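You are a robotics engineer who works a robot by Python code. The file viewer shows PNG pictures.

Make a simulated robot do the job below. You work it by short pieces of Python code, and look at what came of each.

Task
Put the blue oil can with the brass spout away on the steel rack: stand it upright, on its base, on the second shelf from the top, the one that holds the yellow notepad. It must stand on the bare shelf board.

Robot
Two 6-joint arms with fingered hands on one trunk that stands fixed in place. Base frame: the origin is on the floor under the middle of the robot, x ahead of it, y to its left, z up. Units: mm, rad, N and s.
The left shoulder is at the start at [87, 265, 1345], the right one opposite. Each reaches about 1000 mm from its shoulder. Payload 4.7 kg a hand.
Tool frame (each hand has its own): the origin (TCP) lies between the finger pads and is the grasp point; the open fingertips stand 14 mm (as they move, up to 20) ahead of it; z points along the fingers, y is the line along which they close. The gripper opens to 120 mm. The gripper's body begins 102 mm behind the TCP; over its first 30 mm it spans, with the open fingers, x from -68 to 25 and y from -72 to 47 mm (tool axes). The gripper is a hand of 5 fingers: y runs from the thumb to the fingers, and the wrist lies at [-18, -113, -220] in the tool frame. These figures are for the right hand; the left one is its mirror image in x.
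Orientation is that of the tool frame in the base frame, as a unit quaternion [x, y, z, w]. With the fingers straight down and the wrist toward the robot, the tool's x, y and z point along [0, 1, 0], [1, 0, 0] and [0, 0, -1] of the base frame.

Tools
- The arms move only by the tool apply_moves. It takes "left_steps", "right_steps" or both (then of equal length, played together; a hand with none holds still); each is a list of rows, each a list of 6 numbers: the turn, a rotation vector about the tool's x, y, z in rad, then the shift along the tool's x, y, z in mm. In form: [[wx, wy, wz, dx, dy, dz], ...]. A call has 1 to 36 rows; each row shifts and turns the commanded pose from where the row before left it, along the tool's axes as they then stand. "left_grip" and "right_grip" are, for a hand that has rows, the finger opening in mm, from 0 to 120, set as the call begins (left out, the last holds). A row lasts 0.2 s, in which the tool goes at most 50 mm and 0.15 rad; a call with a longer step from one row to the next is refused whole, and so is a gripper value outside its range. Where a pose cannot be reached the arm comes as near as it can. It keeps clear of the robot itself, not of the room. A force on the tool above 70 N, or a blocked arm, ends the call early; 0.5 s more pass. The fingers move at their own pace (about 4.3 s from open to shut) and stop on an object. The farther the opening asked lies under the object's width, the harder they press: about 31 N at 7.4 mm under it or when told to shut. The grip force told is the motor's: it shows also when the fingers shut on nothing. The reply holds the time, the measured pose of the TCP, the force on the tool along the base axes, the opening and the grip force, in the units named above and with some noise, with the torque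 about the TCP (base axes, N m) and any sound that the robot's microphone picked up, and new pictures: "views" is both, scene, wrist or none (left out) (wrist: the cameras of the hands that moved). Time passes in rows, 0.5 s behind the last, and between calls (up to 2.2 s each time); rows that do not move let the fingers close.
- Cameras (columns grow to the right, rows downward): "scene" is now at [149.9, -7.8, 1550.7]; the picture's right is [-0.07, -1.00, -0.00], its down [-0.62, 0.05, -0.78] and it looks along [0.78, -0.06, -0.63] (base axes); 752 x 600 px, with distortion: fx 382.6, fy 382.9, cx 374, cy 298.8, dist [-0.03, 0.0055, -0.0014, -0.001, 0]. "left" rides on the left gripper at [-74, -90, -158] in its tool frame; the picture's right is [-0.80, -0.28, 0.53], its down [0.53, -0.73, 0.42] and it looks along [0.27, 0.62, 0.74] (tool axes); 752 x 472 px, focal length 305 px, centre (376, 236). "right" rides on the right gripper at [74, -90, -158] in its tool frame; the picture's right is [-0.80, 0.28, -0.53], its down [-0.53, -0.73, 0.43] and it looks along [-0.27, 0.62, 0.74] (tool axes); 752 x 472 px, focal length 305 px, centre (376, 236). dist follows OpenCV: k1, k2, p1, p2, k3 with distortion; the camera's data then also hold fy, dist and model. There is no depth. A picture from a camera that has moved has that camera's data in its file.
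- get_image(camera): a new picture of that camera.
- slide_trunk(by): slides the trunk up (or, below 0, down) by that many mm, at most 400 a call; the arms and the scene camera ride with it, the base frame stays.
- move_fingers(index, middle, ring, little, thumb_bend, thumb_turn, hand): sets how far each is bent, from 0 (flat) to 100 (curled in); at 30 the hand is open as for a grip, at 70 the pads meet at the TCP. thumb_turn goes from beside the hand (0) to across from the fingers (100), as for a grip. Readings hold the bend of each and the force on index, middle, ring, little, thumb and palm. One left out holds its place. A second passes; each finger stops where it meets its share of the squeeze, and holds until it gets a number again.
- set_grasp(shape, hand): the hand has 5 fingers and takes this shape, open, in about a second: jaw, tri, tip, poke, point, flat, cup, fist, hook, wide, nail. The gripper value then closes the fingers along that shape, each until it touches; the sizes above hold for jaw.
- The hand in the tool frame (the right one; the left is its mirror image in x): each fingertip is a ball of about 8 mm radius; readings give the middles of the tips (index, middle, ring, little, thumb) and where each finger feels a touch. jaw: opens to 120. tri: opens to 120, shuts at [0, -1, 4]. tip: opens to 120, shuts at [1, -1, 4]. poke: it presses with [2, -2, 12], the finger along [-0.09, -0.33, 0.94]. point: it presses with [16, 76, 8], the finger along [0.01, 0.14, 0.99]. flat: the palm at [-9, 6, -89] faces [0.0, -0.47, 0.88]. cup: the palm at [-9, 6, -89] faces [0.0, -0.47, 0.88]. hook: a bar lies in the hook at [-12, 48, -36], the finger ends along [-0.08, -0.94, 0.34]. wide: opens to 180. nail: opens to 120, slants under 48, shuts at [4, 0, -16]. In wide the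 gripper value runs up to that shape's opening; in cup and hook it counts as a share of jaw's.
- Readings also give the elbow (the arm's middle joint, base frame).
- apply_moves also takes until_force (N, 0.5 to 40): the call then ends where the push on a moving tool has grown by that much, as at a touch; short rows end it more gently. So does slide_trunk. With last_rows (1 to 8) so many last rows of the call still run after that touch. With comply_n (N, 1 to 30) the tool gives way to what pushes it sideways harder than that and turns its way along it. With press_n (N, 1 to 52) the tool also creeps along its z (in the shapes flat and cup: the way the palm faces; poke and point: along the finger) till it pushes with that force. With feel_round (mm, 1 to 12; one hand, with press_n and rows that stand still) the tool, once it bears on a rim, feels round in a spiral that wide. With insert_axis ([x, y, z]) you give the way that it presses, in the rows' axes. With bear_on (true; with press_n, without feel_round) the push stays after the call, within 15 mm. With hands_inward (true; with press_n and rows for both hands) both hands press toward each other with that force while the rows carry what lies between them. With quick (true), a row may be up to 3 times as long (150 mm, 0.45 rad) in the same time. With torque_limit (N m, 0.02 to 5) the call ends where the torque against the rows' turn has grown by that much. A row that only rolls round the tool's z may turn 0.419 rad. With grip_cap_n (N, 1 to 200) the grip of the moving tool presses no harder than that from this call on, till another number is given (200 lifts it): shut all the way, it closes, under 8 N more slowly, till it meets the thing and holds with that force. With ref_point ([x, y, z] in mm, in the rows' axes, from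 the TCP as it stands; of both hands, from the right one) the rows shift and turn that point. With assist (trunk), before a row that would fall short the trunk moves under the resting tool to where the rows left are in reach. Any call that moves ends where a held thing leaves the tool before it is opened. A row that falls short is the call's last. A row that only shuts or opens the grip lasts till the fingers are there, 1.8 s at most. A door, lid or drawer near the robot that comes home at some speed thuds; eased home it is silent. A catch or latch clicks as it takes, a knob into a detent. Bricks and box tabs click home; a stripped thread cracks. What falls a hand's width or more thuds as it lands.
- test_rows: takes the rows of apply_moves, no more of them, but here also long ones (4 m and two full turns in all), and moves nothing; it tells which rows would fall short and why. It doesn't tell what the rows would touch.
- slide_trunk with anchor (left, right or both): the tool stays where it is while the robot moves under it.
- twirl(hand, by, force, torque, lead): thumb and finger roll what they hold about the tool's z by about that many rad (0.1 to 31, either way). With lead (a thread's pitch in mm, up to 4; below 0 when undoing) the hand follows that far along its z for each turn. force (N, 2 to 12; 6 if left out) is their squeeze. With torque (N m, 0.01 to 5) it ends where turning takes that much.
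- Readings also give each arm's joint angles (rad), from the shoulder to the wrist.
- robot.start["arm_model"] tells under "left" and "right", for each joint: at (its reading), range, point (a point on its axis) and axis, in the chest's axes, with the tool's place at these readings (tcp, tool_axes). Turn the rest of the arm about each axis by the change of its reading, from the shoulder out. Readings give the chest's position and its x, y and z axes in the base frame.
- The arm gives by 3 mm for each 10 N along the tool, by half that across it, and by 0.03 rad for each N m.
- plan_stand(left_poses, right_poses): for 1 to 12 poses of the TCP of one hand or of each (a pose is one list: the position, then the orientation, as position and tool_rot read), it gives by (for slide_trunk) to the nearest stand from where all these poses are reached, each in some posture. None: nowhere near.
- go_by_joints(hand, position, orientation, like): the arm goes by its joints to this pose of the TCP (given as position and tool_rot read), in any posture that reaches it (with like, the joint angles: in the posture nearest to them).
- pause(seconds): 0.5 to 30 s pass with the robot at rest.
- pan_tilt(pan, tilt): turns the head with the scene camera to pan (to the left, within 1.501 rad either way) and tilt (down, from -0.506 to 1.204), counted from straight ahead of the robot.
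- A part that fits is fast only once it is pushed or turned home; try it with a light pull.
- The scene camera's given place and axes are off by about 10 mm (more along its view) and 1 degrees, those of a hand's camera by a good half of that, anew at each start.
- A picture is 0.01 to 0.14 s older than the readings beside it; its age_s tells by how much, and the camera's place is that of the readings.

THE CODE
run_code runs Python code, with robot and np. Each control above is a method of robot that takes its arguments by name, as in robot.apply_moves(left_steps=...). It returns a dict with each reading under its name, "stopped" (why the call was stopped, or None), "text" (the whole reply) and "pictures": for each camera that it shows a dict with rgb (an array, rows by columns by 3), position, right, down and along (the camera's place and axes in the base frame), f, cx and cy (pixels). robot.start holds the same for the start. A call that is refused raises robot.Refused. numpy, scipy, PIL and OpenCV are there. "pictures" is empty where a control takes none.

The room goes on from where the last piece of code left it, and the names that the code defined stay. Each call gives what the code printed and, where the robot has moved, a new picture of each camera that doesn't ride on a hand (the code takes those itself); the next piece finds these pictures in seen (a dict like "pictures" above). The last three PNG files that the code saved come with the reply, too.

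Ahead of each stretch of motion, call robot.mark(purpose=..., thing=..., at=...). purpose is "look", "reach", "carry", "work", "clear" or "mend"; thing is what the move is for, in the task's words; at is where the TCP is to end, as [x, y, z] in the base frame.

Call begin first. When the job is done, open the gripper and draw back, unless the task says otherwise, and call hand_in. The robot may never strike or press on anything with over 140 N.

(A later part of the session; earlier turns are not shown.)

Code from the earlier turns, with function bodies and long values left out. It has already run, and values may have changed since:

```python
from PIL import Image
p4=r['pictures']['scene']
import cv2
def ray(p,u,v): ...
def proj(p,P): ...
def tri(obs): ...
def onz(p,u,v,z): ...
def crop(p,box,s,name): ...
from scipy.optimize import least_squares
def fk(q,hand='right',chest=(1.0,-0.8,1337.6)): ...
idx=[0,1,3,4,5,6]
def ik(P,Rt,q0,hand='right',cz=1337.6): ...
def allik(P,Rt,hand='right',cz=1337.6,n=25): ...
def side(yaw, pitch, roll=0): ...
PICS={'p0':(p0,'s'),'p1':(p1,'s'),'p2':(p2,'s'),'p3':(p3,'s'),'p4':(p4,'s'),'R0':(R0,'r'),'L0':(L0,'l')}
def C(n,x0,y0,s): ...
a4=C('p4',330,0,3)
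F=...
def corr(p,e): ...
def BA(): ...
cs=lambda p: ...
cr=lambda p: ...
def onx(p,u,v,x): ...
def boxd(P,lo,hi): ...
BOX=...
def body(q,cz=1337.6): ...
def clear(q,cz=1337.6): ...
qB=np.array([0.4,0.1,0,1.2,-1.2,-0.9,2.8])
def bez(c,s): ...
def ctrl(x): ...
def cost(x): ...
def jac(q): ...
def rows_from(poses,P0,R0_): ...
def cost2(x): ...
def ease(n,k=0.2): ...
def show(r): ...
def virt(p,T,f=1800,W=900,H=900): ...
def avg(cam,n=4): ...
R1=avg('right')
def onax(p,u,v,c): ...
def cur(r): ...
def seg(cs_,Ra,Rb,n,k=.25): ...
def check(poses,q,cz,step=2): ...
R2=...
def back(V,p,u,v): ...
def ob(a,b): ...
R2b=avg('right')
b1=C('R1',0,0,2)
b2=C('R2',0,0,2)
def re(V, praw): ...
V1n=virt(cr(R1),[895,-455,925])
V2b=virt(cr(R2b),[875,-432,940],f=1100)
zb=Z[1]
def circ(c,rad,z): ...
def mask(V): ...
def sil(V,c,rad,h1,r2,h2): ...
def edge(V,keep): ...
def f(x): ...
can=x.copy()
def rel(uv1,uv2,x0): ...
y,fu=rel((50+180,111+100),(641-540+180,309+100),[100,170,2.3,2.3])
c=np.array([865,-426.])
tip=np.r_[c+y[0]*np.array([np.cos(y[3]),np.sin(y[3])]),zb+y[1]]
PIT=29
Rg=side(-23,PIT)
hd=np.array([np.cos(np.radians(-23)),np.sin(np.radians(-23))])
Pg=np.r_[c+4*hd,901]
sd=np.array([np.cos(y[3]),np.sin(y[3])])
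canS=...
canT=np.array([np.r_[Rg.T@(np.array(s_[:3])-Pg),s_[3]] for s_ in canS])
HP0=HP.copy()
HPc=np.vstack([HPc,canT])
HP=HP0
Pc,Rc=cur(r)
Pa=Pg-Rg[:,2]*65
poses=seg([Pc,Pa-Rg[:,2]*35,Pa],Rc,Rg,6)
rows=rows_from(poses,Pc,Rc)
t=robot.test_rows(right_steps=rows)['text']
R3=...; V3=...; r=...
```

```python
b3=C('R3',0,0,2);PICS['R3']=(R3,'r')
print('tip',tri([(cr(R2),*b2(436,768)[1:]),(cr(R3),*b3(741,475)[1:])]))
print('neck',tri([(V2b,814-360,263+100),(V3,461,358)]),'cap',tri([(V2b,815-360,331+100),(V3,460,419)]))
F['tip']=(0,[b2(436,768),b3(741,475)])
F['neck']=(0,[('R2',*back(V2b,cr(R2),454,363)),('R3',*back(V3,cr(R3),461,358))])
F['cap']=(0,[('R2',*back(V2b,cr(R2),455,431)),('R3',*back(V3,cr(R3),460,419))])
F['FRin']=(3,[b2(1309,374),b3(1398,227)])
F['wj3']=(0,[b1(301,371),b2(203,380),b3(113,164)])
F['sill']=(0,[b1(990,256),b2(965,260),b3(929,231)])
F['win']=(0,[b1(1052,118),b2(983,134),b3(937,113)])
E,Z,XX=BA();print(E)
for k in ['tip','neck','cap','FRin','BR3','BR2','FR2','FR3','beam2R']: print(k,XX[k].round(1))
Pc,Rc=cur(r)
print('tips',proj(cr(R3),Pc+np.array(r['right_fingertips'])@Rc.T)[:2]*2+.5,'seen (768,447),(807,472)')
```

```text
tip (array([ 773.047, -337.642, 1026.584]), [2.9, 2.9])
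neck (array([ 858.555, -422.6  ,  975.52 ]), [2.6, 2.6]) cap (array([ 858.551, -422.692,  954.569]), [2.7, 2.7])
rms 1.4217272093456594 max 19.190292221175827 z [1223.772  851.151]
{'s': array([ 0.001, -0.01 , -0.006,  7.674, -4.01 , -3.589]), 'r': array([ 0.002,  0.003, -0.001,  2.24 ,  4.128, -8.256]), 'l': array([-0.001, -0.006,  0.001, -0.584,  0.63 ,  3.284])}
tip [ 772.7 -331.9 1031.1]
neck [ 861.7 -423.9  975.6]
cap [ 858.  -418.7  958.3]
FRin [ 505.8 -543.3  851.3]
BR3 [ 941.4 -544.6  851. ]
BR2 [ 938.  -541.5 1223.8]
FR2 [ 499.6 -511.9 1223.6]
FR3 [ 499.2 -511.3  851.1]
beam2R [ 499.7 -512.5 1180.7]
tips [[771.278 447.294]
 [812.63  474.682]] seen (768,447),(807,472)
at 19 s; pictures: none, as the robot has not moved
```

```python
Fc={k:F.pop(k) for k in ['tip','neck','cap']}
E,Z,XX=BA();print(E);zb=Z[1]
for k in ['FRin','wj3','sill','win','BR3','BR2','FR2','FR3','beam2R']: print(k,XX[k].round(1),[ (proj(corr(PICS[n][0],E[PICS[n][1]]),XX[k])[0]-[u,v]).round(1) for n,u,v in F[k][1]])
print('tips',proj(cr(R3),Pc+np.array(r['right_fingertips'])@Rc.T)[:2]*2+.5,'seen (768,447),(807,472)')
V1n=virt(cr(R1),[895,-455,925]);V2b=virt(cr(R2b),[875,-432,940],f=1100);V3=virt(cr(R3),[*c,935],f=700)
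e1=edge(V1n,lambda u,v:(v>480) or (u<390 and v>410));e2=edge(V2b,lambda u,v:(520<v<690 and abs(u-450)>70) or (690<=v<740 and abs(u-450)>105));e3=edge(V3,lambda u,v:465<v<590 and abs(u-459)>75)
def f(x):
    o=[]
    for V,cc,ee in [(V1n,x[:2],e1),(V2b,x[2:4],e2),(V3,x[7:9],e3)]:
        h=sil(V,cc,x[4],x[5],18,x[6]);o+=[cv2.pointPolygonTest(h,tuple(p),True)-0.5*V['f']/350 for p in ee]
    return o
s=least_squares(f,[*can,861,-425],diff_step=1e-3,loss='soft_l1');print(s.x,np.median(np.abs(s.fun)))
for k,h in [('cap',106),('neck',126),('tip',178)]:
    print(k,[onz(cr(PICS[n][0]),u,v,zb+h).round(1) for n,u,v in Fc[k][1]])
```

```text
rms 0.5520344884189103 max 4.714642895983405 z [1221.365  848.443]
{'s': array([ 0.   , -0.01 , -0.006,  8.052, -3.976, -2.654]), 'r': array([ 0.003,  0.001,  0.001,  4.586,  5.607, -5.508]), 'l': array([-0.001, -0.005,  0.001, -1.86 ,  0.642,  4.694])}
FRin [ 506.9 -543.2  848.5] [array([0.3, 0.3]), array([-0.3, -0.2])]
wj3 [ 947.4 -511.  1116.5] [array([ 0.7, -0.1]), array([3.3, 1.1]), array([-0.8, -0.5])]
sill [  602.3 -1098.    704.1] [array([-0.2, -0. ]), array([ 1. , -0.1]), array([-0.5,  0.2])]
win [  514.9 -1257.7   786.5] [array([-0.6, -0.6]), array([ 1.2, -0.1]), array([-0.1,  1. ])]
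BR3 [ 942.1 -546.1  848.3] [array([-0.5, -0. ]), array([ 0.2, -0.1])]
BR2 [ 941.1 -544.1 1221.4] [array([0. , 0.9]), array([-0.3, -0.1]), array([-0.2, -0.1])]
FR2 [ 501.2 -514.4 1221.2] [array([-0.2,  0.3]), array([-0.2, -0.1]), array([ 0. , -0.7])]
FR3 [ 500.2 -512.9  848.4] [array([-0.2,  0.3]), array([ 0.1, -0.1]), array([-0. , -0.5]), array([-0.4, -0. ])]
beam2R [ 501.1 -514.6 1178.5] [array([-0.1, -0.1]), array([-0.2, -0.1]), array([ 0.8, -0.2])]
tips [[766.838 443.631]
 [808.836 471.309]] seen (768,447),(807,472)
[ 897.155 -455.464  865.62  -426.716   38.154   64.052   94.15   859.378
 -421.91 ] 0.917541672808087
cap [array([ 864.4, -426.4,  954.4]), array([ 857.3, -419.6,  954.4])]
neck [array([ 867. , -427.7,  974.4]), array([ 858.1, -420.9,  974.4])]
tip [array([ 780.5, -340.8, 1026.4]), array([ 772.4, -334.2, 1026.4])]
at 19 s; pictures: none, as the robot has not moved
```

```python
r=robot.pause(seconds=0.5);print(r['right_position'],r['right_force'],r['clock'])
R4=avg('right')
g3=cv2.cvtColor(R3['rgb'],cv2.COLOR_RGB2GRAY);g4=cv2.cvtColor(R4['rgb'],cv2.COLOR_RGB2GRAY)
pts=np.array([Fc['cap'][1][1][1:],Fc['neck'][1][1][1:],Fc['tip'][1][1][1:],b3(1398,227)[1:],b3(113,164)[1:]],np.float32)
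p_,st,_=cv2.calcOpticalFlowPyrLK(g3,g4,pts,None,winSize=(15,15));print(p_-pts)
for i,h in enumerate([106,126,178]): print(onz(cr(R4),*p_[i],zb+h))
```

```text
[815.7, -407.6, 931.5] [-0.3, 0.4, -0.3] 19.5
[[-0.065  0.008]
 [ 0.053 -0.486]
 [ 1.875 -0.155]
 [-0.277  0.701]
 [-0.577 -1.394]]
[ 857.49  -419.268  954.443]
[ 858.318 -420.973  974.443]
[ 772.318 -334.119 1026.443]
at 19 s; pictures: scene
```

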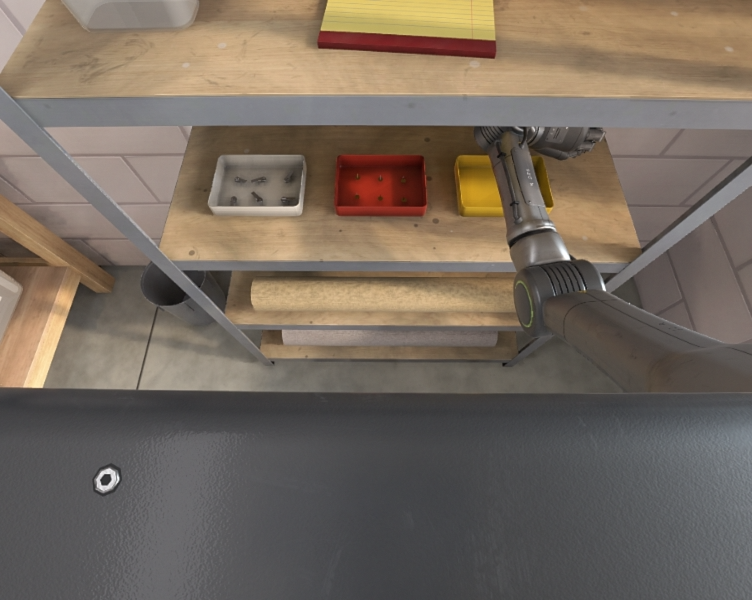

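```python
c=np.array([858.5,-421.]);Pg=np.r_[c+4*hd,901];Pc,Rc=cur(r)
poses=seg([Pc,Pg-Rg[:,2]*30,Pg],Rc,Rg,6)
print((Rg.T@(np.array([745,-367,884])-Pg)).round(),(Rg.T@(np.array([772.3,-334,1026.4])-Pg)).round())
rows=rows_from(poses,Pc,Rc)
robot.mark(purpose='reach',thing='blue oil can with the brass spout',at=[float(x) for x in Pg.round()])
r=robot.apply_moves(right_steps=rows);show(r)
R5=avg('right');crop(R5,(0,0,752,472),2,'a.png')
def overlay(Rx,c,z0,name='b.png'):
    V=virt(cr(Rx),[*c,z0+90],f=600);im=(255*(V['rgb']/255.)**.7).astype(np.uint8).copy()
    for rad,h in [(39,0),(39,66),(20,95),(20,106),(8.5,126)]: cv2.polylines(im,[proj(V,circ(c,rad,z0+h)).round().astype(np.int32)],True,(0,255,0),1)
    Image.fromarray(im).save(name)
overlay(R5,c,zb)
```

```text
[ -78.   -5. -105.] [  53.  -46. -163.]
stopped None
clock 21.3
right_position [862.9, -422.9, 902.3]
right_tool_rot [0.843, -0.172, 0.5, 0.103]
right_force [0.3, 0.4, 0.9]
right_torque [-0.03, 0.01, 0.02]
right_grip_width 106.7
right_grasp_force 0.1
right_finger forces [0.0, 0.0, 0.0, 0.0, 0.1, 0.1]
right_joint angles [0.761, 0.113, 0.0, 0.761, -1.018, -1.227, 2.765]
right_elbow [397.4, -271.0, 1046.3]
chest position [4.4, 2.1, 1337.2]
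   right joints allow a turn about the tool's z of: [0.524, -2.094]
   trunk travel left (down, up): [-814.0, 126.0]
   head pan, tilt: [0.0, 1.152]
at 21 s; pictures: scene, a.png, b.png
```

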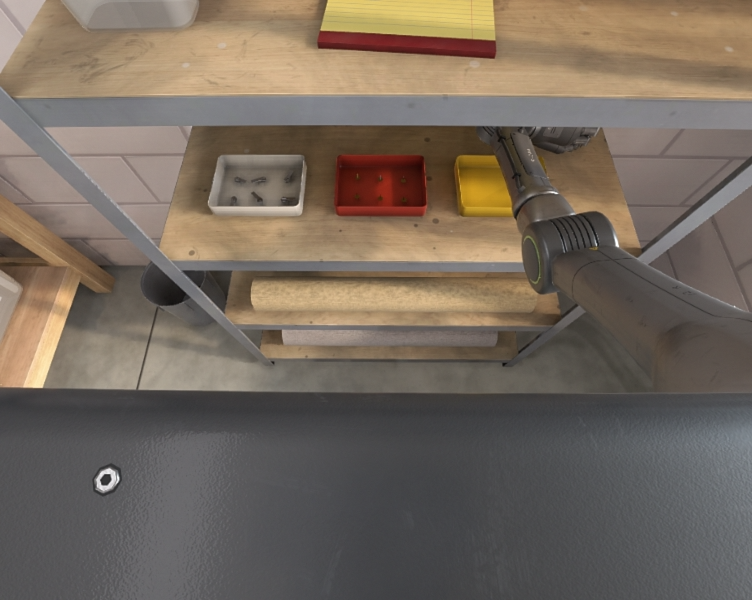

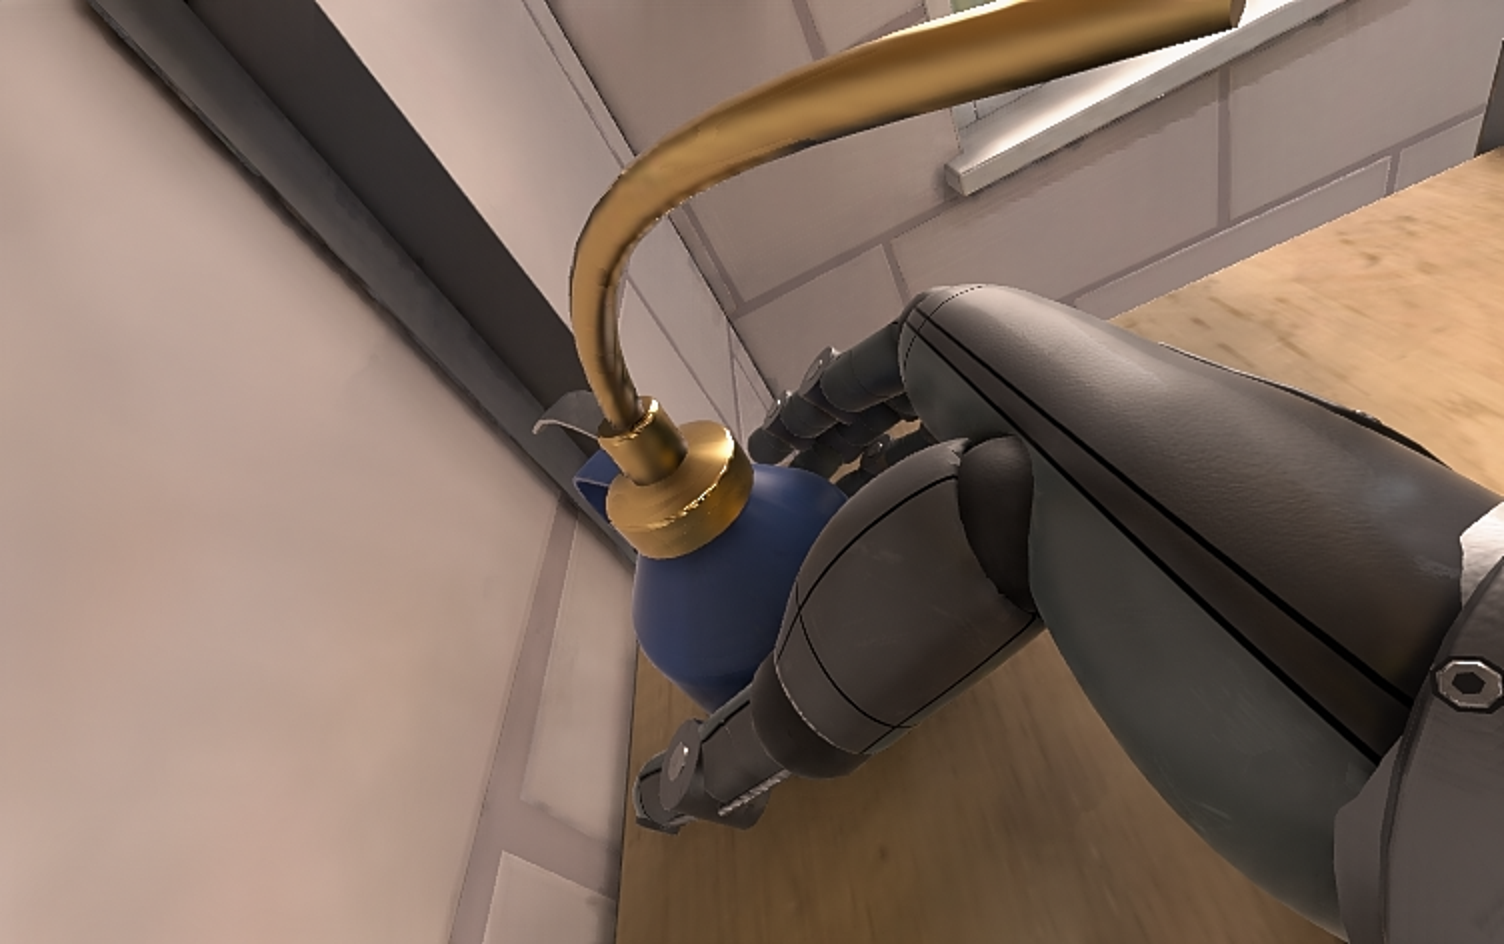

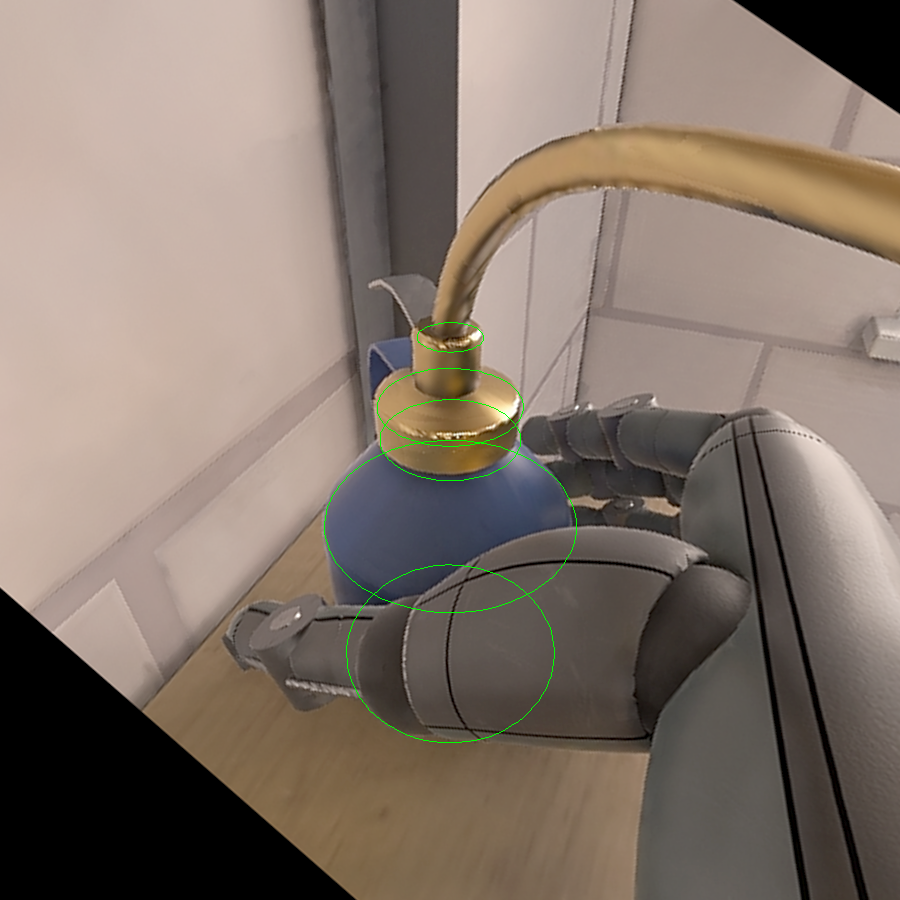

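```python
r=robot.apply_moves(right_steps=[[0]*6]*3,right_grip=64,grip_cap_n=24);show(r)
print([l for l in r['text'].split('\n') if l.startswith('right_')][6:])
R6=avg('right');crop(R6,(0,0,752,472),2,'a.png');overlay(R6,c,zb)
```

```text
stopped None
clock 24.1
right_position [863.2, -422.9, 902.2]
right_tool_rot [0.843, -0.171, 0.5, 0.104]
right_force [0.3, -1.0, 0.1]
right_torque [-0.01, 0.06, 0.02]
right_grip_width 66.5
right_grasp_force 11.1
right_finger forces [5.5, 3.7, 2.1, 0.1, 10.3, 0.0]
right_joint angles [0.761, 0.113, 0.0, 0.759, -1.019, -1.225, 2.766]
right_elbow [399.2, -272.8, 1050.8]
chest position [4.7, 1.9, 1337.2]
   right joints allow a turn about the tool's z of: [0.524, -2.094]
   trunk travel left (down, up): [-814.0, 126.0]
   head pan, tilt: [0.0, 1.152]
['right_grasp_force: 11.1', 'right_shape: jaw', 'right_bend: [49.0, 47.0, 47.0, 52.0, 48.0, 100.0]', 'right_finger forces: [5.5, 3.7, 2.1, 0.1, 10.3, 0.0]', 'right_fingertips: [[7.4, 40.3, 5.0], [-13.3, 42.5, 4.0], [-31.7, 42.2, 0.9], [-49.7, 38.9, -13.8], [0.2, -44.5, 2.9]]', 'right_touch: [[5.0, 34.2, 1.9], [-14.6, 36.7, 3.5], [-32.4, 36.3, 2.3], -, [-0.8, -37.8, 1.2]]', 'right_joint angles: [0.761, 0.113, 0.0, 0.759, -1.019, -1.225, 2.766]', 'right_elbow: [399.2, -272.8, 1050.8]']
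at 24 s; pictures: scene, a.png, b.png
```

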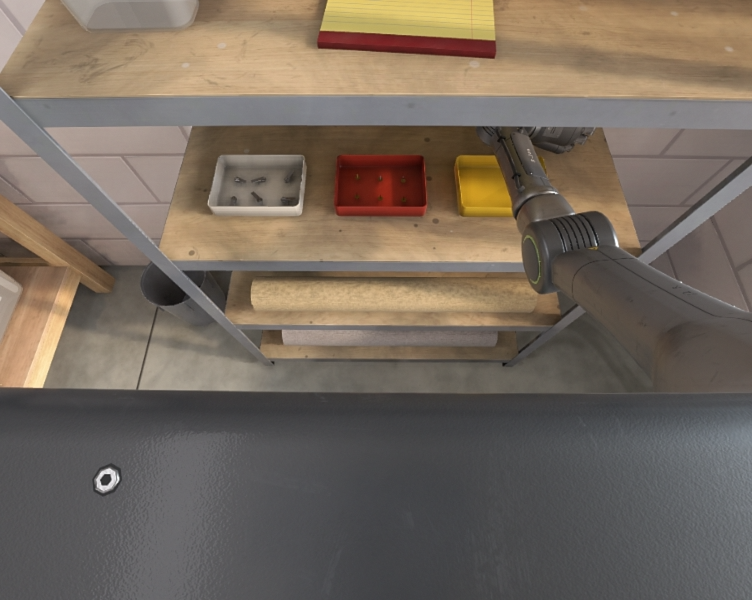

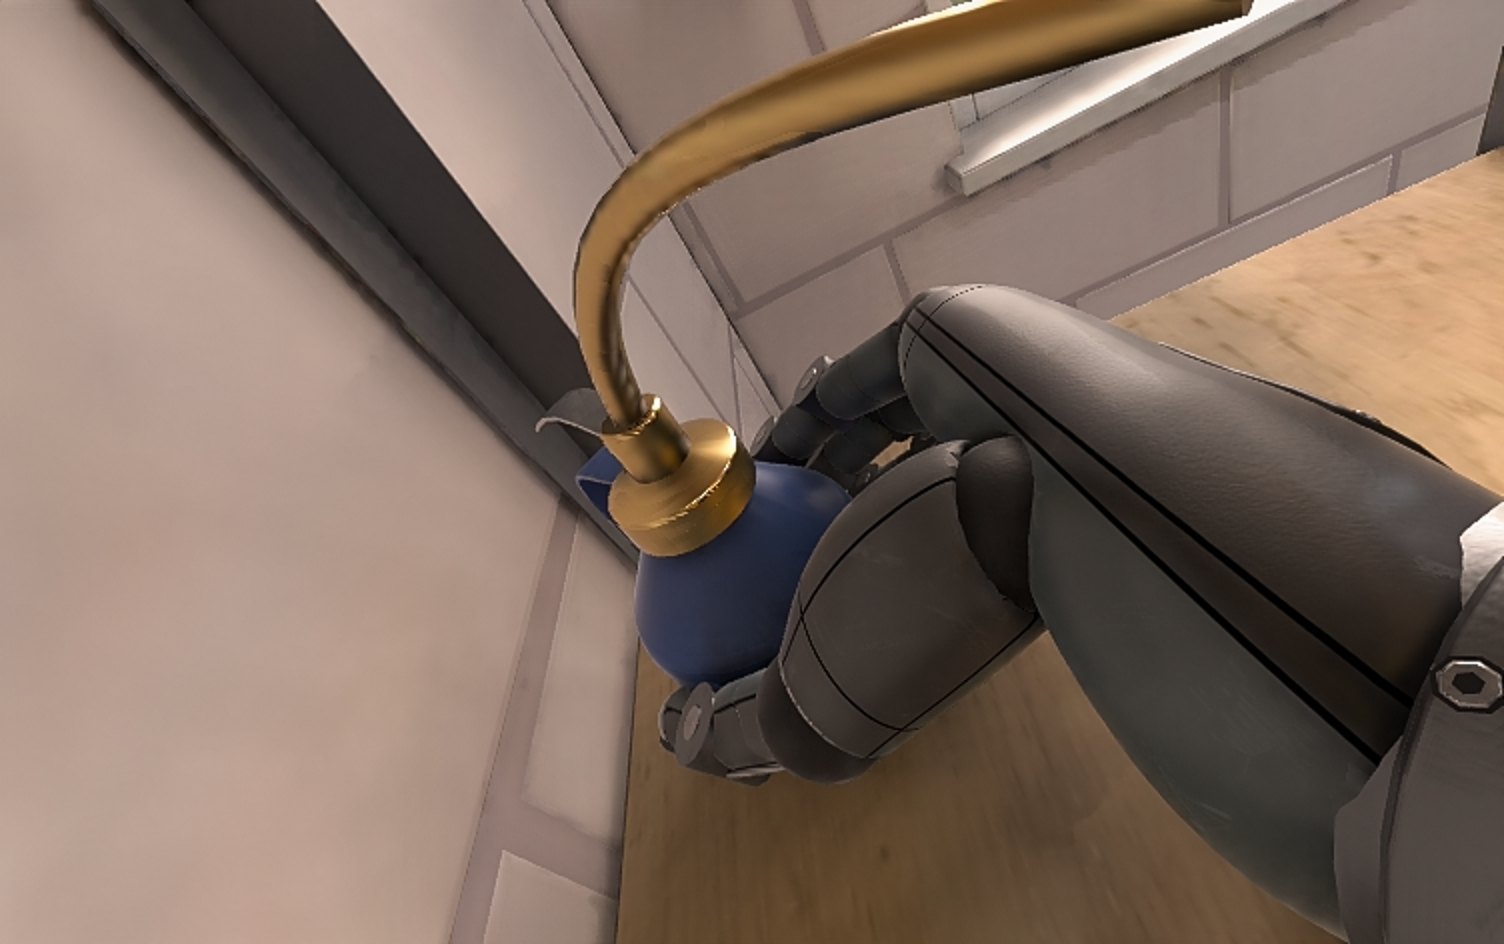

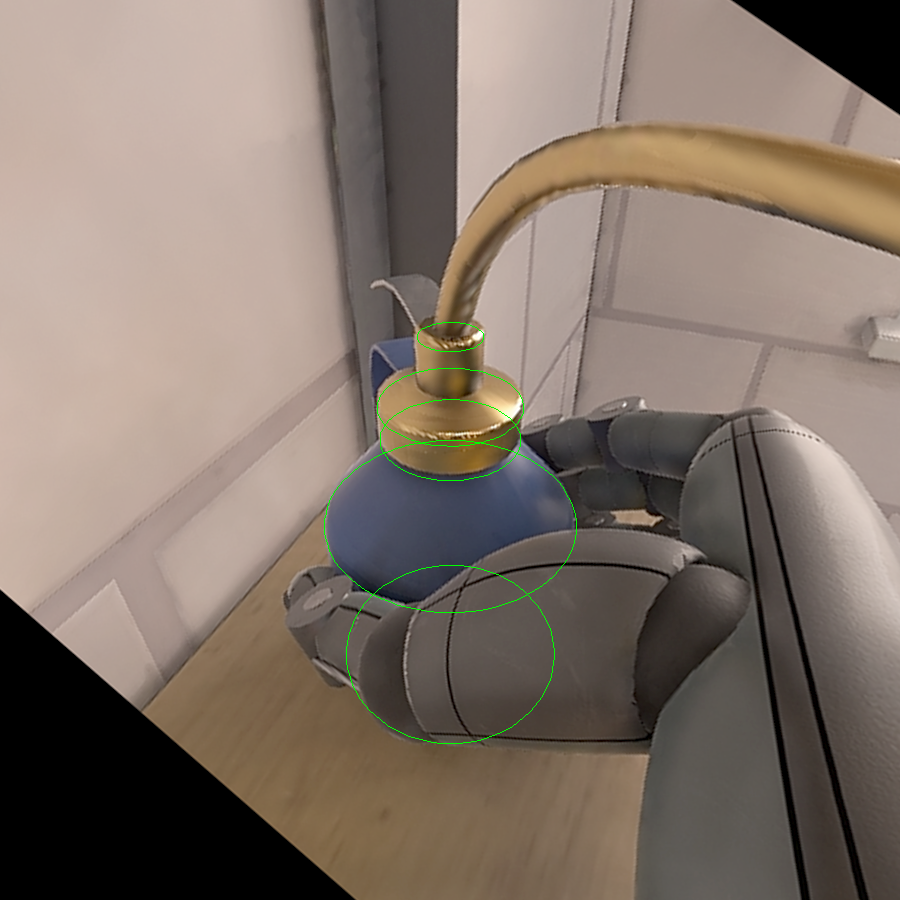

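```python
Pc,Rc=cur(r);Pgm,Rgm=Pc.copy(),Rc.copy()
Pl=Pc+[-14,4,40]
poses=[(Pc,Rc)]*2+seg([Pc,Pc+[0,0,25],Pl],Rc,Rc,5)
robot.mark(purpose='carry',thing='blue oil can with the brass spout',at=[float(x) for x in Pl.round()])
r=robot.apply_moves(right_steps=rows_from(poses,Pc,Rc),right_grip=59,grip_cap_n=24);show(r)
print(r['right_touch'] if 'right_touch' in r else None)
R7=avg('right');crop(R7,(0,0,752,472),2,'a.png');Pc,Rc=cur(r);overlay(R7,c+(Pc-Pgm)[:2],zb+(Pc-Pgm)[2])
```

```text
stopped None
clock 26.0
right_position [850.0, -417.6, 943.6]
right_tool_rot [0.843, -0.172, 0.5, 0.103]
right_force [-0.6, 0.1, -3.7]
right_torque [0.01, -0.03, -0.03]
right_grip_width 63.9
right_grasp_force 20.7
right_finger forces [10.0, 7.5, 3.5, 0.0, 21.5, 0.1]
right_joint angles [0.703, 0.11, 0.0, 1.0, -0.981, -1.319, 2.602]
right_elbow [379.8, -274.4, 1033.0]
chest position [5.0, 1.5, 1337.0]
   right joints allow a turn about the tool's z of: [0.698, -2.094]
   trunk travel left (down, up): [-814.0, 126.0]
   head pan, tilt: [0.0, 1.152]
[[5.8, 35.2, 3.2], [-12.6, 36.3, 3.7], [-31.8, 36.9, 0.8], None, [-0.7, -38.2, 1.3]]
at 26 s; pictures: scene, a.png, b.png
```

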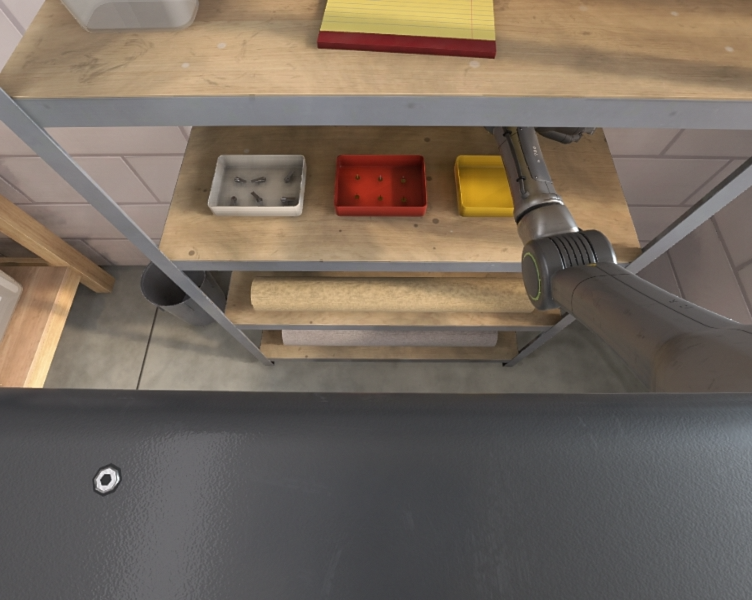

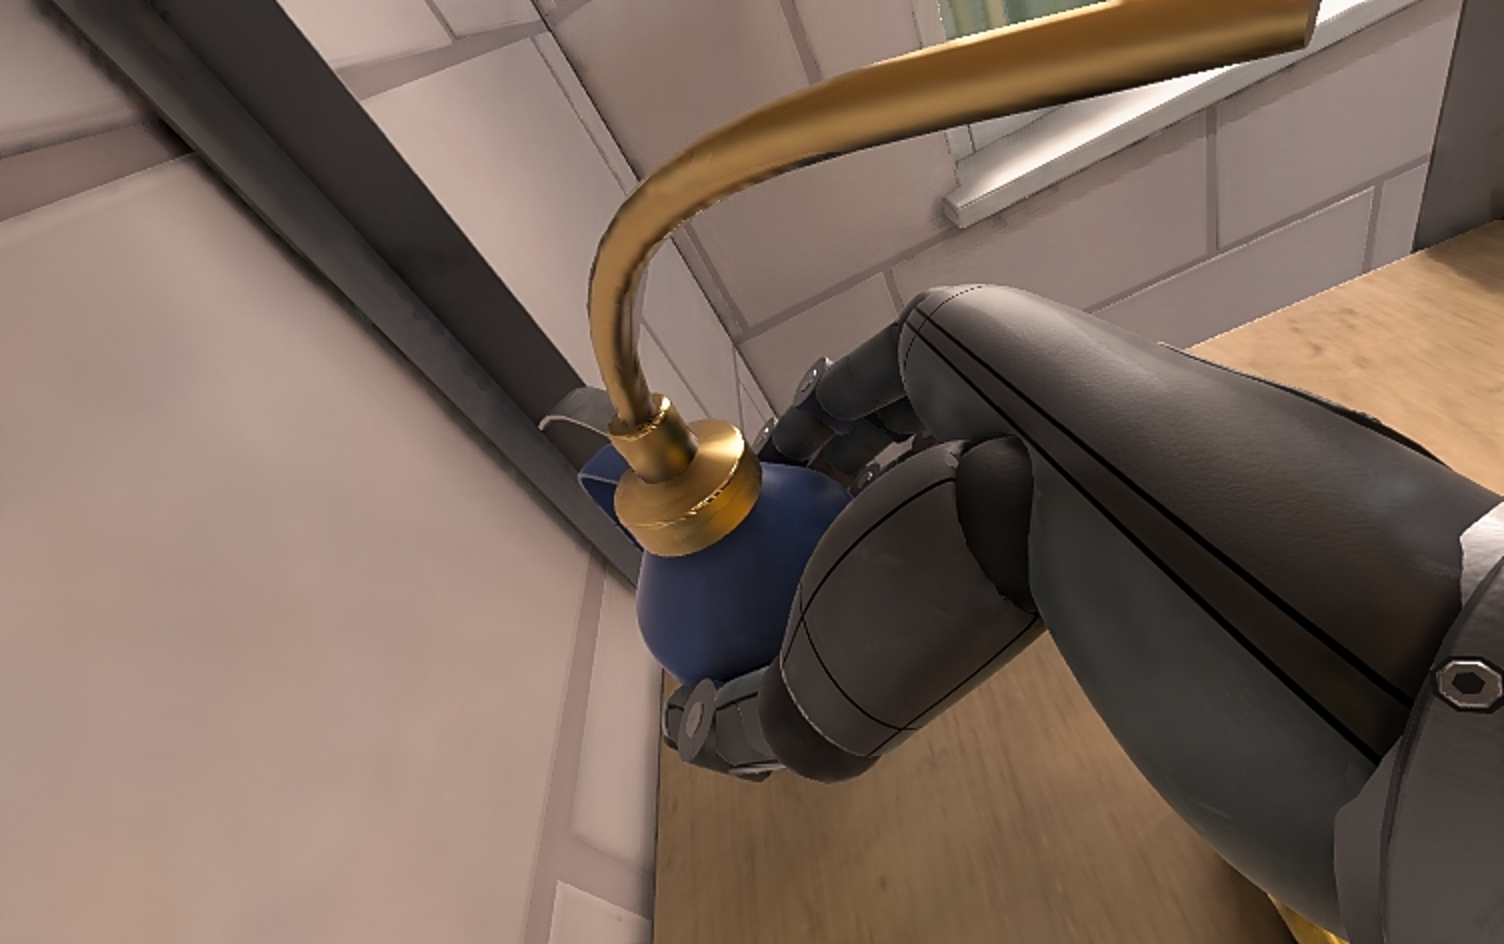

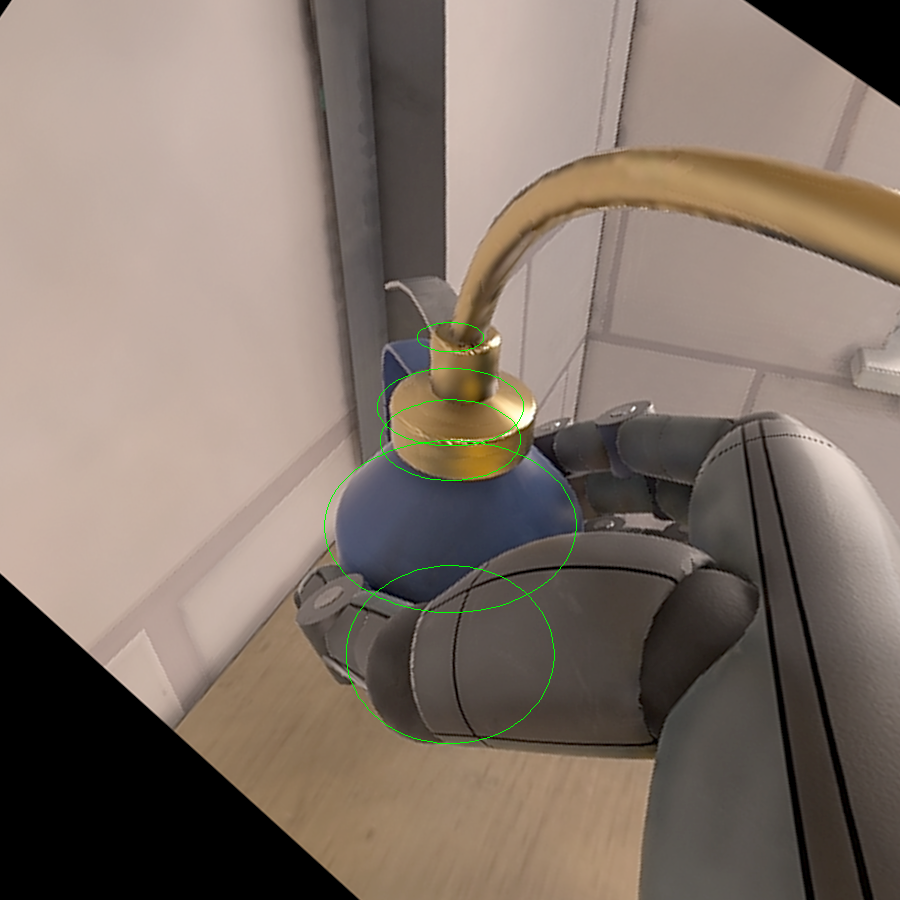

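```python
def now():
    g=robot.get_image(camera='right');return g
g=now();print(g.keys())
HP=HPc
BOX['postFR']=([496,-550,0],[534,-511,1600]);BOX['sh1']=([498,-548,1550],[943,442,1597])
from scipy.interpolate import BSpline
def spl(W,n,k=.2,wy=3.5):
    W=np.array(W,float);m=len(W);d=min(3,m-1)
    b=BSpline(np.r_[np.zeros(d),np.linspace(0,1,m-d+1),np.ones(d)],W,d);u=np.linspace(0,1,400);X=b(u)
    L=np.r_[0,np.cumsum(np.linalg.norm(np.diff(X,axis=0)*[1,1,1,wy],axis=1))]
    return [(x[:3],side(x[3],PIT)) for x in b(np.interp(ease(n,k),L/L[-1],u))]
def check(poses,q,cz,step=2):
    for i,(P,R) in enumerate(poses):
        q,e=ik(P,R,q,cz=cz)
        if i%step==0 or i==len(poses)-1: print(i,P.round(),q[idx].round(2),round(e,1),clear(q,cz),'el',fk(q,'right',(1,-.8,cz))[2][3].round())
    return q
W1=[[*Pl,-23],[800,-415,968,-22],[650,-412,968,-18],[500,-412,968,-16],[410,-425,968,-22],[405,-460,1010,-38],[405,-470,1110,-50]]
P1=spl(W1,24);q=check(P1,r['right_joint angles'],1337)
W2=[[405,-470,1230,-50],[408,-450,1300,-53],[450,-410,1310,-48],[540,-385,1310,-32],[650,-370,1310,-20],[650,-370,1286,-20]]
P2=spl(W2,16);q=check(P2,q,1457,1)
rows=rows_from(P1,Pl,Rgm);print(np.linalg.norm(np.array(rows)[:,:3],axis=1).max(),np.linalg.norm(np.array(rows)[:,3:],axis=1).max())
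print(robot.test_rows(right_steps=rows)['text'])
rows2=rows_from(P1[1::2]+[(P-[0,0,120],R) for P,R in P2],Pl,Rgm)
print(robot.test_rows(right_steps=rows2)['text'])
```

```text
dict_keys(['stopped', 'text', 'taken', 'pictures'])
0 [ 842. -418.  946.] [ 0.69  0.11  1.03 -0.97 -1.33  2.58] 0.0 (42, 'sh3', 16) el [ 375. -277. 1029.]
2 [ 811. -417.  956.] [ 0.6   0.09  1.22 -0.97 -1.37  2.48] 0.0 (42, 'tray', 28) el [ 346. -279. 1004.]
4 [ 760. -415.  965.] [ 0.48  0.07  1.47 -0.97 -1.41  2.35] 0.0 (24, 'tray', 27) el [ 298. -278.  972.]
6 [ 700. -413.  968.] [ 0.34  0.03  1.71 -0.98 -1.41  2.24] 0.0 (26, 'tray', 27) el [ 243. -271.  944.]
8 [ 640. -413.  968.] [ 0.2  -0.01  1.9  -0.98 -1.39  2.14] 0.0 (26, 'tray', 27) el [ 186. -260.  925.]
10 [ 580. -412.  968.] [ 0.06 -0.06  2.07 -0.98 -1.35  2.07] 0.0 (29, 'tray', 26) el [ 127. -243.  914.]
12 [ 519. -414.  968.] [-0.08 -0.11  2.21 -0.99 -1.3   2.01] 0.0 (37, 'postFR', 0) el [  69. -220.  912.]
14 [ 460. -419.  969.] [-0.21 -0.17  2.33 -1.01 -1.25  2.  ] 0.0 (43, 'postFR', 23) el [  17. -194.  918.]
16 [ 416. -438.  985.] [-0.23 -0.2   2.4  -1.11 -1.35  2.02] 0.0 (41, 'postFR', 23) el [   9. -183.  922.]
18 [ 407. -457. 1028.] [-0.09 -0.16  2.44 -1.24 -1.59  1.98] 0.0 (51, 'postFR', 23) el [  66. -201.  914.]
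20 [ 405. -465. 1073.] [ 0.07 -0.1   2.47 -1.36 -1.79  1.87] 0.0 (59, 'postFR', 23) el [ 131. -224.  916.]
22 [ 405. -469. 1102.] [ 0.18 -0.05  2.48 -1.45 -1.9   1.78] 0.0 (63, 'postFR', 23) el [ 174. -241.  923.]
23 [ 405. -470. 1110.] [ 0.2  -0.04  2.48 -1.47 -1.93  1.75] 0.0 (63, 'postFR', 16) el [ 186. -245.  925.]
0 [ 405. -468. 1238.] [ 0.23 -0.04  2.49 -1.49 -1.94  1.72] 0.0 (44, 'sh2', 4) el [ 196. -243. 1048.]
1 [ 407. -463. 1252.] [ 0.27 -0.05  2.49 -1.54 -1.95  1.67] 0.0 (48, 'sh2', 4) el [ 214. -238. 1054.]
2 [ 411. -455. 1272.] [ 0.34 -0.07  2.5  -1.6  -1.95  1.6 ] 0.0 (53, 'sh2', 26) el [ 239. -229. 1064.]
3 [ 420. -442. 1292.] [ 0.41 -0.1   2.49 -1.66 -1.94  1.54] 0.0 (48, 'sh2', 26) el [ 265. -212. 1078.]
4 [ 437. -427. 1304.] [ 0.46 -0.14  2.46 -1.67 -1.91  1.52] 0.0 (40, 'postFR', 23) el [ 278. -192. 1088.]
5 [ 457. -415. 1308.] [ 0.48 -0.17  2.44 -1.65 -1.88  1.53] 0.0 (34, 'sh2', 25) el [ 282. -178. 1093.]
6 [ 478. -405. 1309.] [ 0.49 -0.18  2.41 -1.6  -1.86  1.54] 0.0 (34, 'sh2', 32) el [ 285. -172. 1097.]
7 [ 500. -397. 1310.] [ 0.5  -0.18  2.38 -1.54 -1.85  1.55] 0.0 (32, 'sh2', 16) el [ 290. -172. 1099.]
8 [ 522. -392. 1310.] [ 0.51 -0.16  2.35 -1.47 -1.84  1.56] 0.0 (33, 'sh2', 16) el [ 295. -178. 1101.]
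9 [ 546. -387. 1310.] [ 0.53 -0.14  2.32 -1.4  -1.84  1.57] 0.0 (33, 'sh2', 16) el [ 302. -186. 1103.]
10 [ 569. -382. 1310.] [ 0.54 -0.11  2.28 -1.33 -1.85  1.59] 0.0 (33, 'sh2', 16) el [ 309. -196. 1105.]
11 [ 593. -379. 1309.] [ 0.56 -0.09  2.24 -1.26 -1.84  1.62] 0.0 (32, 'sh2', 16) el [ 317. -207. 1108.]
12 [ 617. -375. 1307.] [ 0.57 -0.06  2.2  -1.18 -1.83  1.65] 0.0 (30, 'sh2', 16) el [ 323. -218. 1111.]
13 [ 636. -372. 1302.] [ 0.57 -0.04  2.16 -1.12 -1.82  1.68] 0.0 (25, 'sh2', 16) el [ 326. -226. 1112.]
14 [ 648. -370. 1294.] [ 0.56 -0.03  2.13 -1.09 -1.79  1.71] 0.0 (17, 'sh2', 16) el [ 324. -230. 1110.]
15 [ 650. -370. 1286.] [ 0.55 -0.03  2.12 -1.08 -1.77  1.73] 0.0 (9, 'sh2', 16) el [ 318. -229. 1106.]
0.09649606170892186 30.161309848435884
right hand would fall short: row 16, 17 (row 16: the arm would meet the robot's body; short by 28.0 mm and 0.052 rad; another posture of the arm reaches the last pose; with assist the robot looks for a place from which the rows are in reach)
right fingertips at the last pose, as now bent (base frame): [[380.0, -504.0, 1113.0], [371.0, -498.0, 1096.0], [362.0, -487.0, 1081.0], [353.0, -468.0, 1073.0], [441.0, -447.0, 1108.0]]
right hand would fall short: row 8, 9, 10, 11, 12, 13, 14, 15, 16, 17, 18, 19, 20, 21, 22, 23, 24, 25 (row 8: the arm would meet the robot's body; short by 30.0 mm and 0.052 rad; another posture of the arm reaches the last pose; with assist the robot looks for a place from which the rows are in reach)
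right fingertips at the last pose, as now bent (base frame): [[644.0, -411.0, 1170.0], [634.0, -411.0, 1152.0], [621.0, -406.0, 1137.0], [603.0, -394.0, 1129.0], [668.0, -332.0, 1165.0]]
at 26 s; pictures: scene
```

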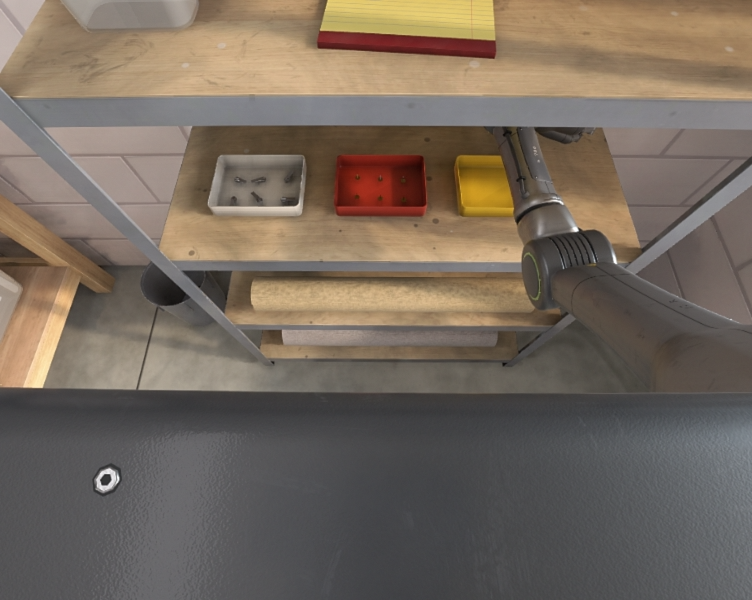

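```python
W1=[[*Pl,-23],[800,-417,970,-21],[650,-418,970,-14],[500,-418,970,-8],[420,-430,968,-12],[412,-475,1005,-32],[415,-475,1100,-47]]
P1=spl(W1,24);q1=check(P1,r['right_joint angles'],1337)
rows=rows_from(P1,Pl,Rgm);print(robot.test_rows(right_steps=rows)['text'].split('\n')[0])
W2=[[415,-475,1220,-47],[420,-455,1298,-52],[470,-425,1303,-42],[540,-405,1305,-27],[650,-380,1305,-18],[650,-378,1286,-18]]
P2=spl(W2,12);q=check(P2,q1,1457,1)
rows2=rows_from(P1+[(P-[0,0,120],R) for P,R in P2],Pl,Rgm)
print(robot.test_rows(right_steps=rows2)['text'].split('\n')[0])
```

```text
0 [ 842. -419.  946.] [ 0.69  0.11  1.03 -0.97 -1.33  2.58] 0.0 (42, 'sh3', 16) el [ 375. -278. 1029.]
2 [ 812. -418.  957.] [ 0.6   0.1   1.23 -0.96 -1.36  2.46] 0.0 (43, 'tray', 28) el [ 344. -282. 1003.]
4 [ 761. -418.  967.] [ 0.46  0.08  1.5  -0.94 -1.38  2.32] 0.0 (26, 'tray', 27) el [ 295. -284.  970.]
6 [ 701. -418.  970.] [ 0.32  0.06  1.74 -0.92 -1.38  2.2 ] 0.0 (29, 'tray', 27) el [ 237. -283.  942.]
8 [ 641. -418.  970.] [ 0.18  0.04  1.94 -0.89 -1.35  2.1 ] 0.0 (30, 'tray', 27) el [ 177. -279.  922.]
10 [ 582. -418.  970.] [ 0.03  0.01  2.11 -0.85 -1.31  2.02] 0.0 (25, 'postFR', 5) el [ 115. -271.  912.]
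12 [ 521. -420.  970.] [-0.11 -0.01  2.26 -0.82 -1.26  1.96] 0.0 (24, 'postFR', 5) el [  52. -261.  910.]
14 [ 462. -426.  970.] [-0.26 -0.05  2.37 -0.82 -1.22  1.95] 0.0 (40, 'postFR', 0) el [  -7. -246.  916.]
16 [ 423. -449.  985.] [-0.26 -0.07  2.43 -0.94 -1.34  2.  ] 0.0 (28, 'postFR', 23) el [ -10. -235.  917.]
18 [ 415. -467. 1023.] [-0.12 -0.06  2.46 -1.1  -1.58  1.97] 0.0 (38, 'postFR', 23) el [  50. -240.  910.]
20 [ 414. -474. 1065.] [ 0.04 -0.04  2.47 -1.26 -1.78  1.89] 0.0 (46, 'postFR', 23) el [ 118. -249.  912.]
22 [ 415. -475. 1093.] [ 0.14 -0.02  2.47 -1.36 -1.89  1.81] 0.0 (50, 'postFR', 23) el [ 163. -255.  919.]
23 [ 415. -475. 1100.] [ 0.17 -0.01  2.47 -1.39 -1.91  1.79] 0.0 (51, 'postFR', 23) el [ 174. -258.  922.]
every row is in reach
0 [ 416. -472. 1232.] [ 0.21 -0.02  2.48 -1.42 -1.93  1.75] 0.0 (33, 'sh2', 4) el [ 190. -255. 1046.]
1 [ 419. -465. 1254.] [ 0.28 -0.03  2.48 -1.49 -1.96  1.67] 0.0 (39, 'sh2', 4) el [ 219. -249. 1055.]
2 [ 430. -453. 1283.] [ 0.38 -0.04  2.48 -1.57 -1.97  1.57] 0.0 (36, 'sh2', 26) el [ 257. -237. 1072.]
3 [ 451. -438. 1300.] [ 0.44 -0.07  2.47 -1.56 -1.94  1.52] 0.0 (20, 'postFR', 23) el [ 278. -221. 1083.]
4 [ 477. -426. 1303.] [ 0.46 -0.09  2.45 -1.49 -1.91  1.52] 0.0 (23, 'postFR', 23) el [ 282. -212. 1087.]
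5 [ 503. -416. 1304.] [ 0.47 -0.08  2.43 -1.41 -1.89  1.52] 0.0 (26, 'sh2', 16) el [ 287. -213. 1089.]
6 [ 531. -408. 1304.] [ 0.48 -0.06  2.4  -1.31 -1.88  1.54] 0.0 (27, 'sh2', 16) el [ 293. -221. 1092.]
7 [ 561. -401. 1305.] [ 0.5  -0.04  2.35 -1.23 -1.88  1.57] 0.0 (27, 'sh2', 16) el [ 302. -230. 1096.]
8 [ 592. -393. 1304.] [ 0.52 -0.02  2.29 -1.15 -1.87  1.61] 0.0 (27, 'sh2', 16) el [ 312. -239. 1101.]
9 [ 623. -386. 1302.] [ 0.54  0.01  2.22 -1.07 -1.84  1.66] 0.0 (25, 'sh2', 16) el [ 320. -246. 1106.]
10 [ 644. -380. 1295.] [ 0.55  0.01  2.17 -1.03 -1.81  1.7 ] 0.0 (18, 'sh2', 16) el [ 322. -249. 1107.]
11 [ 650. -378. 1286.] [ 0.54  0.01  2.15 -1.02 -1.78  1.72] 0.0 (9, 'sh2', 16) el [ 317. -247. 1104.]
every row is in reach
at 26 s; pictures: scene
```

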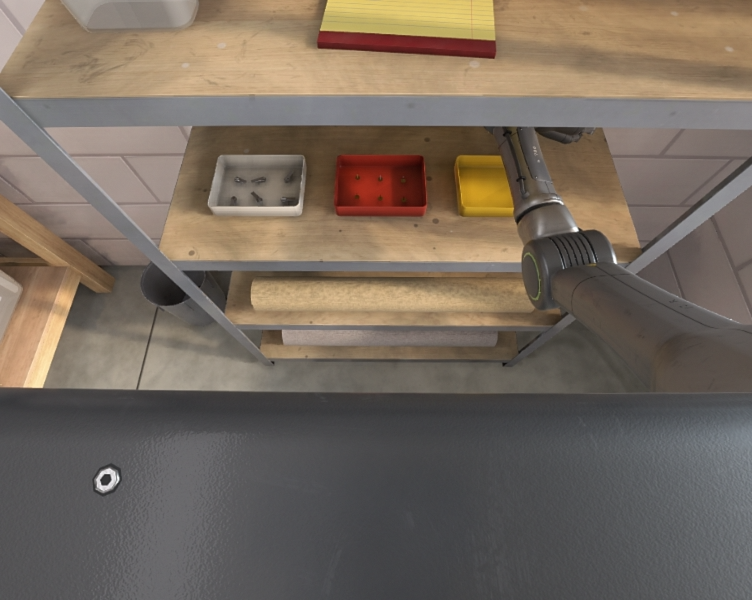

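```python
W1=[[*Pl,-23],[800,-417,970,-21],[650,-415,970,-14],[500,-410,970,-8],[415,-425,968,-12],[410,-468,1005,-32],[415,-468,1100,-48]]
P1=spl(W1,22);q1=check(P1,r['right_joint angles'],1337,3)
rows=rows_from(P1,Pl,Rgm);t=robot.test_rows(right_steps=rows)['text'];print(t.split('\n')[0])
if t.startswith('every row'):
    robot.mark(purpose='carry',thing='blue oil can with the brass spout',at=[415,-468,1100])
    r=robot.apply_moves(right_steps=rows);show(r)
    R8=avg('right');crop(R8,(0,0,752,472),2,'a.png')
```

```text
0 [ 841. -419.  947.] [ 0.69  0.11  1.04 -0.97 -1.33  2.57] 0.0 (42, 'sh3', 16) el [ 374. -278. 1028.]
3 [ 779. -417.  964.] [ 0.51  0.09  1.41 -0.95 -1.38  2.37] 0.0 (32, 'tray', 27) el [ 312. -283.  981.]
6 [ 681. -415.  970.] [ 0.27  0.04  1.81 -0.92 -1.37  2.16] 0.0 (29, 'tray', 27) el [ 216. -279.  934.]
9 [ 582. -413.  970.] [ 0.03 -0.01  2.11 -0.87 -1.31  2.01] 0.0 (30, 'tray', 26) el [ 116. -264.  912.]
12 [ 483. -415.  970.] [-0.21 -0.06  2.34 -0.82 -1.21  1.93] 0.0 (37, 'postFR', 0) el [  13. -239.  914.]
15 [ 417. -448.  992.] [-0.25 -0.11  2.44 -0.99 -1.37  1.99] 0.0 (34, 'postFR', 23) el [  -2. -221.  917.]
18 [ 413. -466. 1060.] [ 0.02 -0.09  2.47 -1.27 -1.74  1.89] 0.0 (47, 'postFR', 23) el [ 111. -231.  913.]
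21 [ 415. -468. 1100.] [ 0.18 -0.05  2.46 -1.43 -1.9   1.79] 0.0 (52, 'postFR', 23) el [ 176. -242.  923.]
every row is in reach
stopped None
clock 31.7
right_position [415.2, -469.5, 1100.1]
right_tool_rot [0.788, -0.35, 0.463, 0.204]
right_force [-0.2, 0.7, -3.0]
right_torque [-0.04, 0.02, 0.02]
right_grip_width 64.0
right_grasp_force 21.3
right_finger forces [9.8, 7.2, 3.2, 0.0, 20.9, 0.0]
right_joint angles [0.176, -0.031, 0.0, 2.471, -1.408, -1.915, 1.784]
right_elbow [176.5, -252.0, 922.8]
chest position [2.8, 2.0, 1338.5]
   right joints allow a turn about the tool's z of: [0.0, -1.047]
   trunk travel left (down, up): [-814.0, 126.0]
   head pan, tilt: [0.0, 1.152]
at 32 s; pictures: scene, a.png
```

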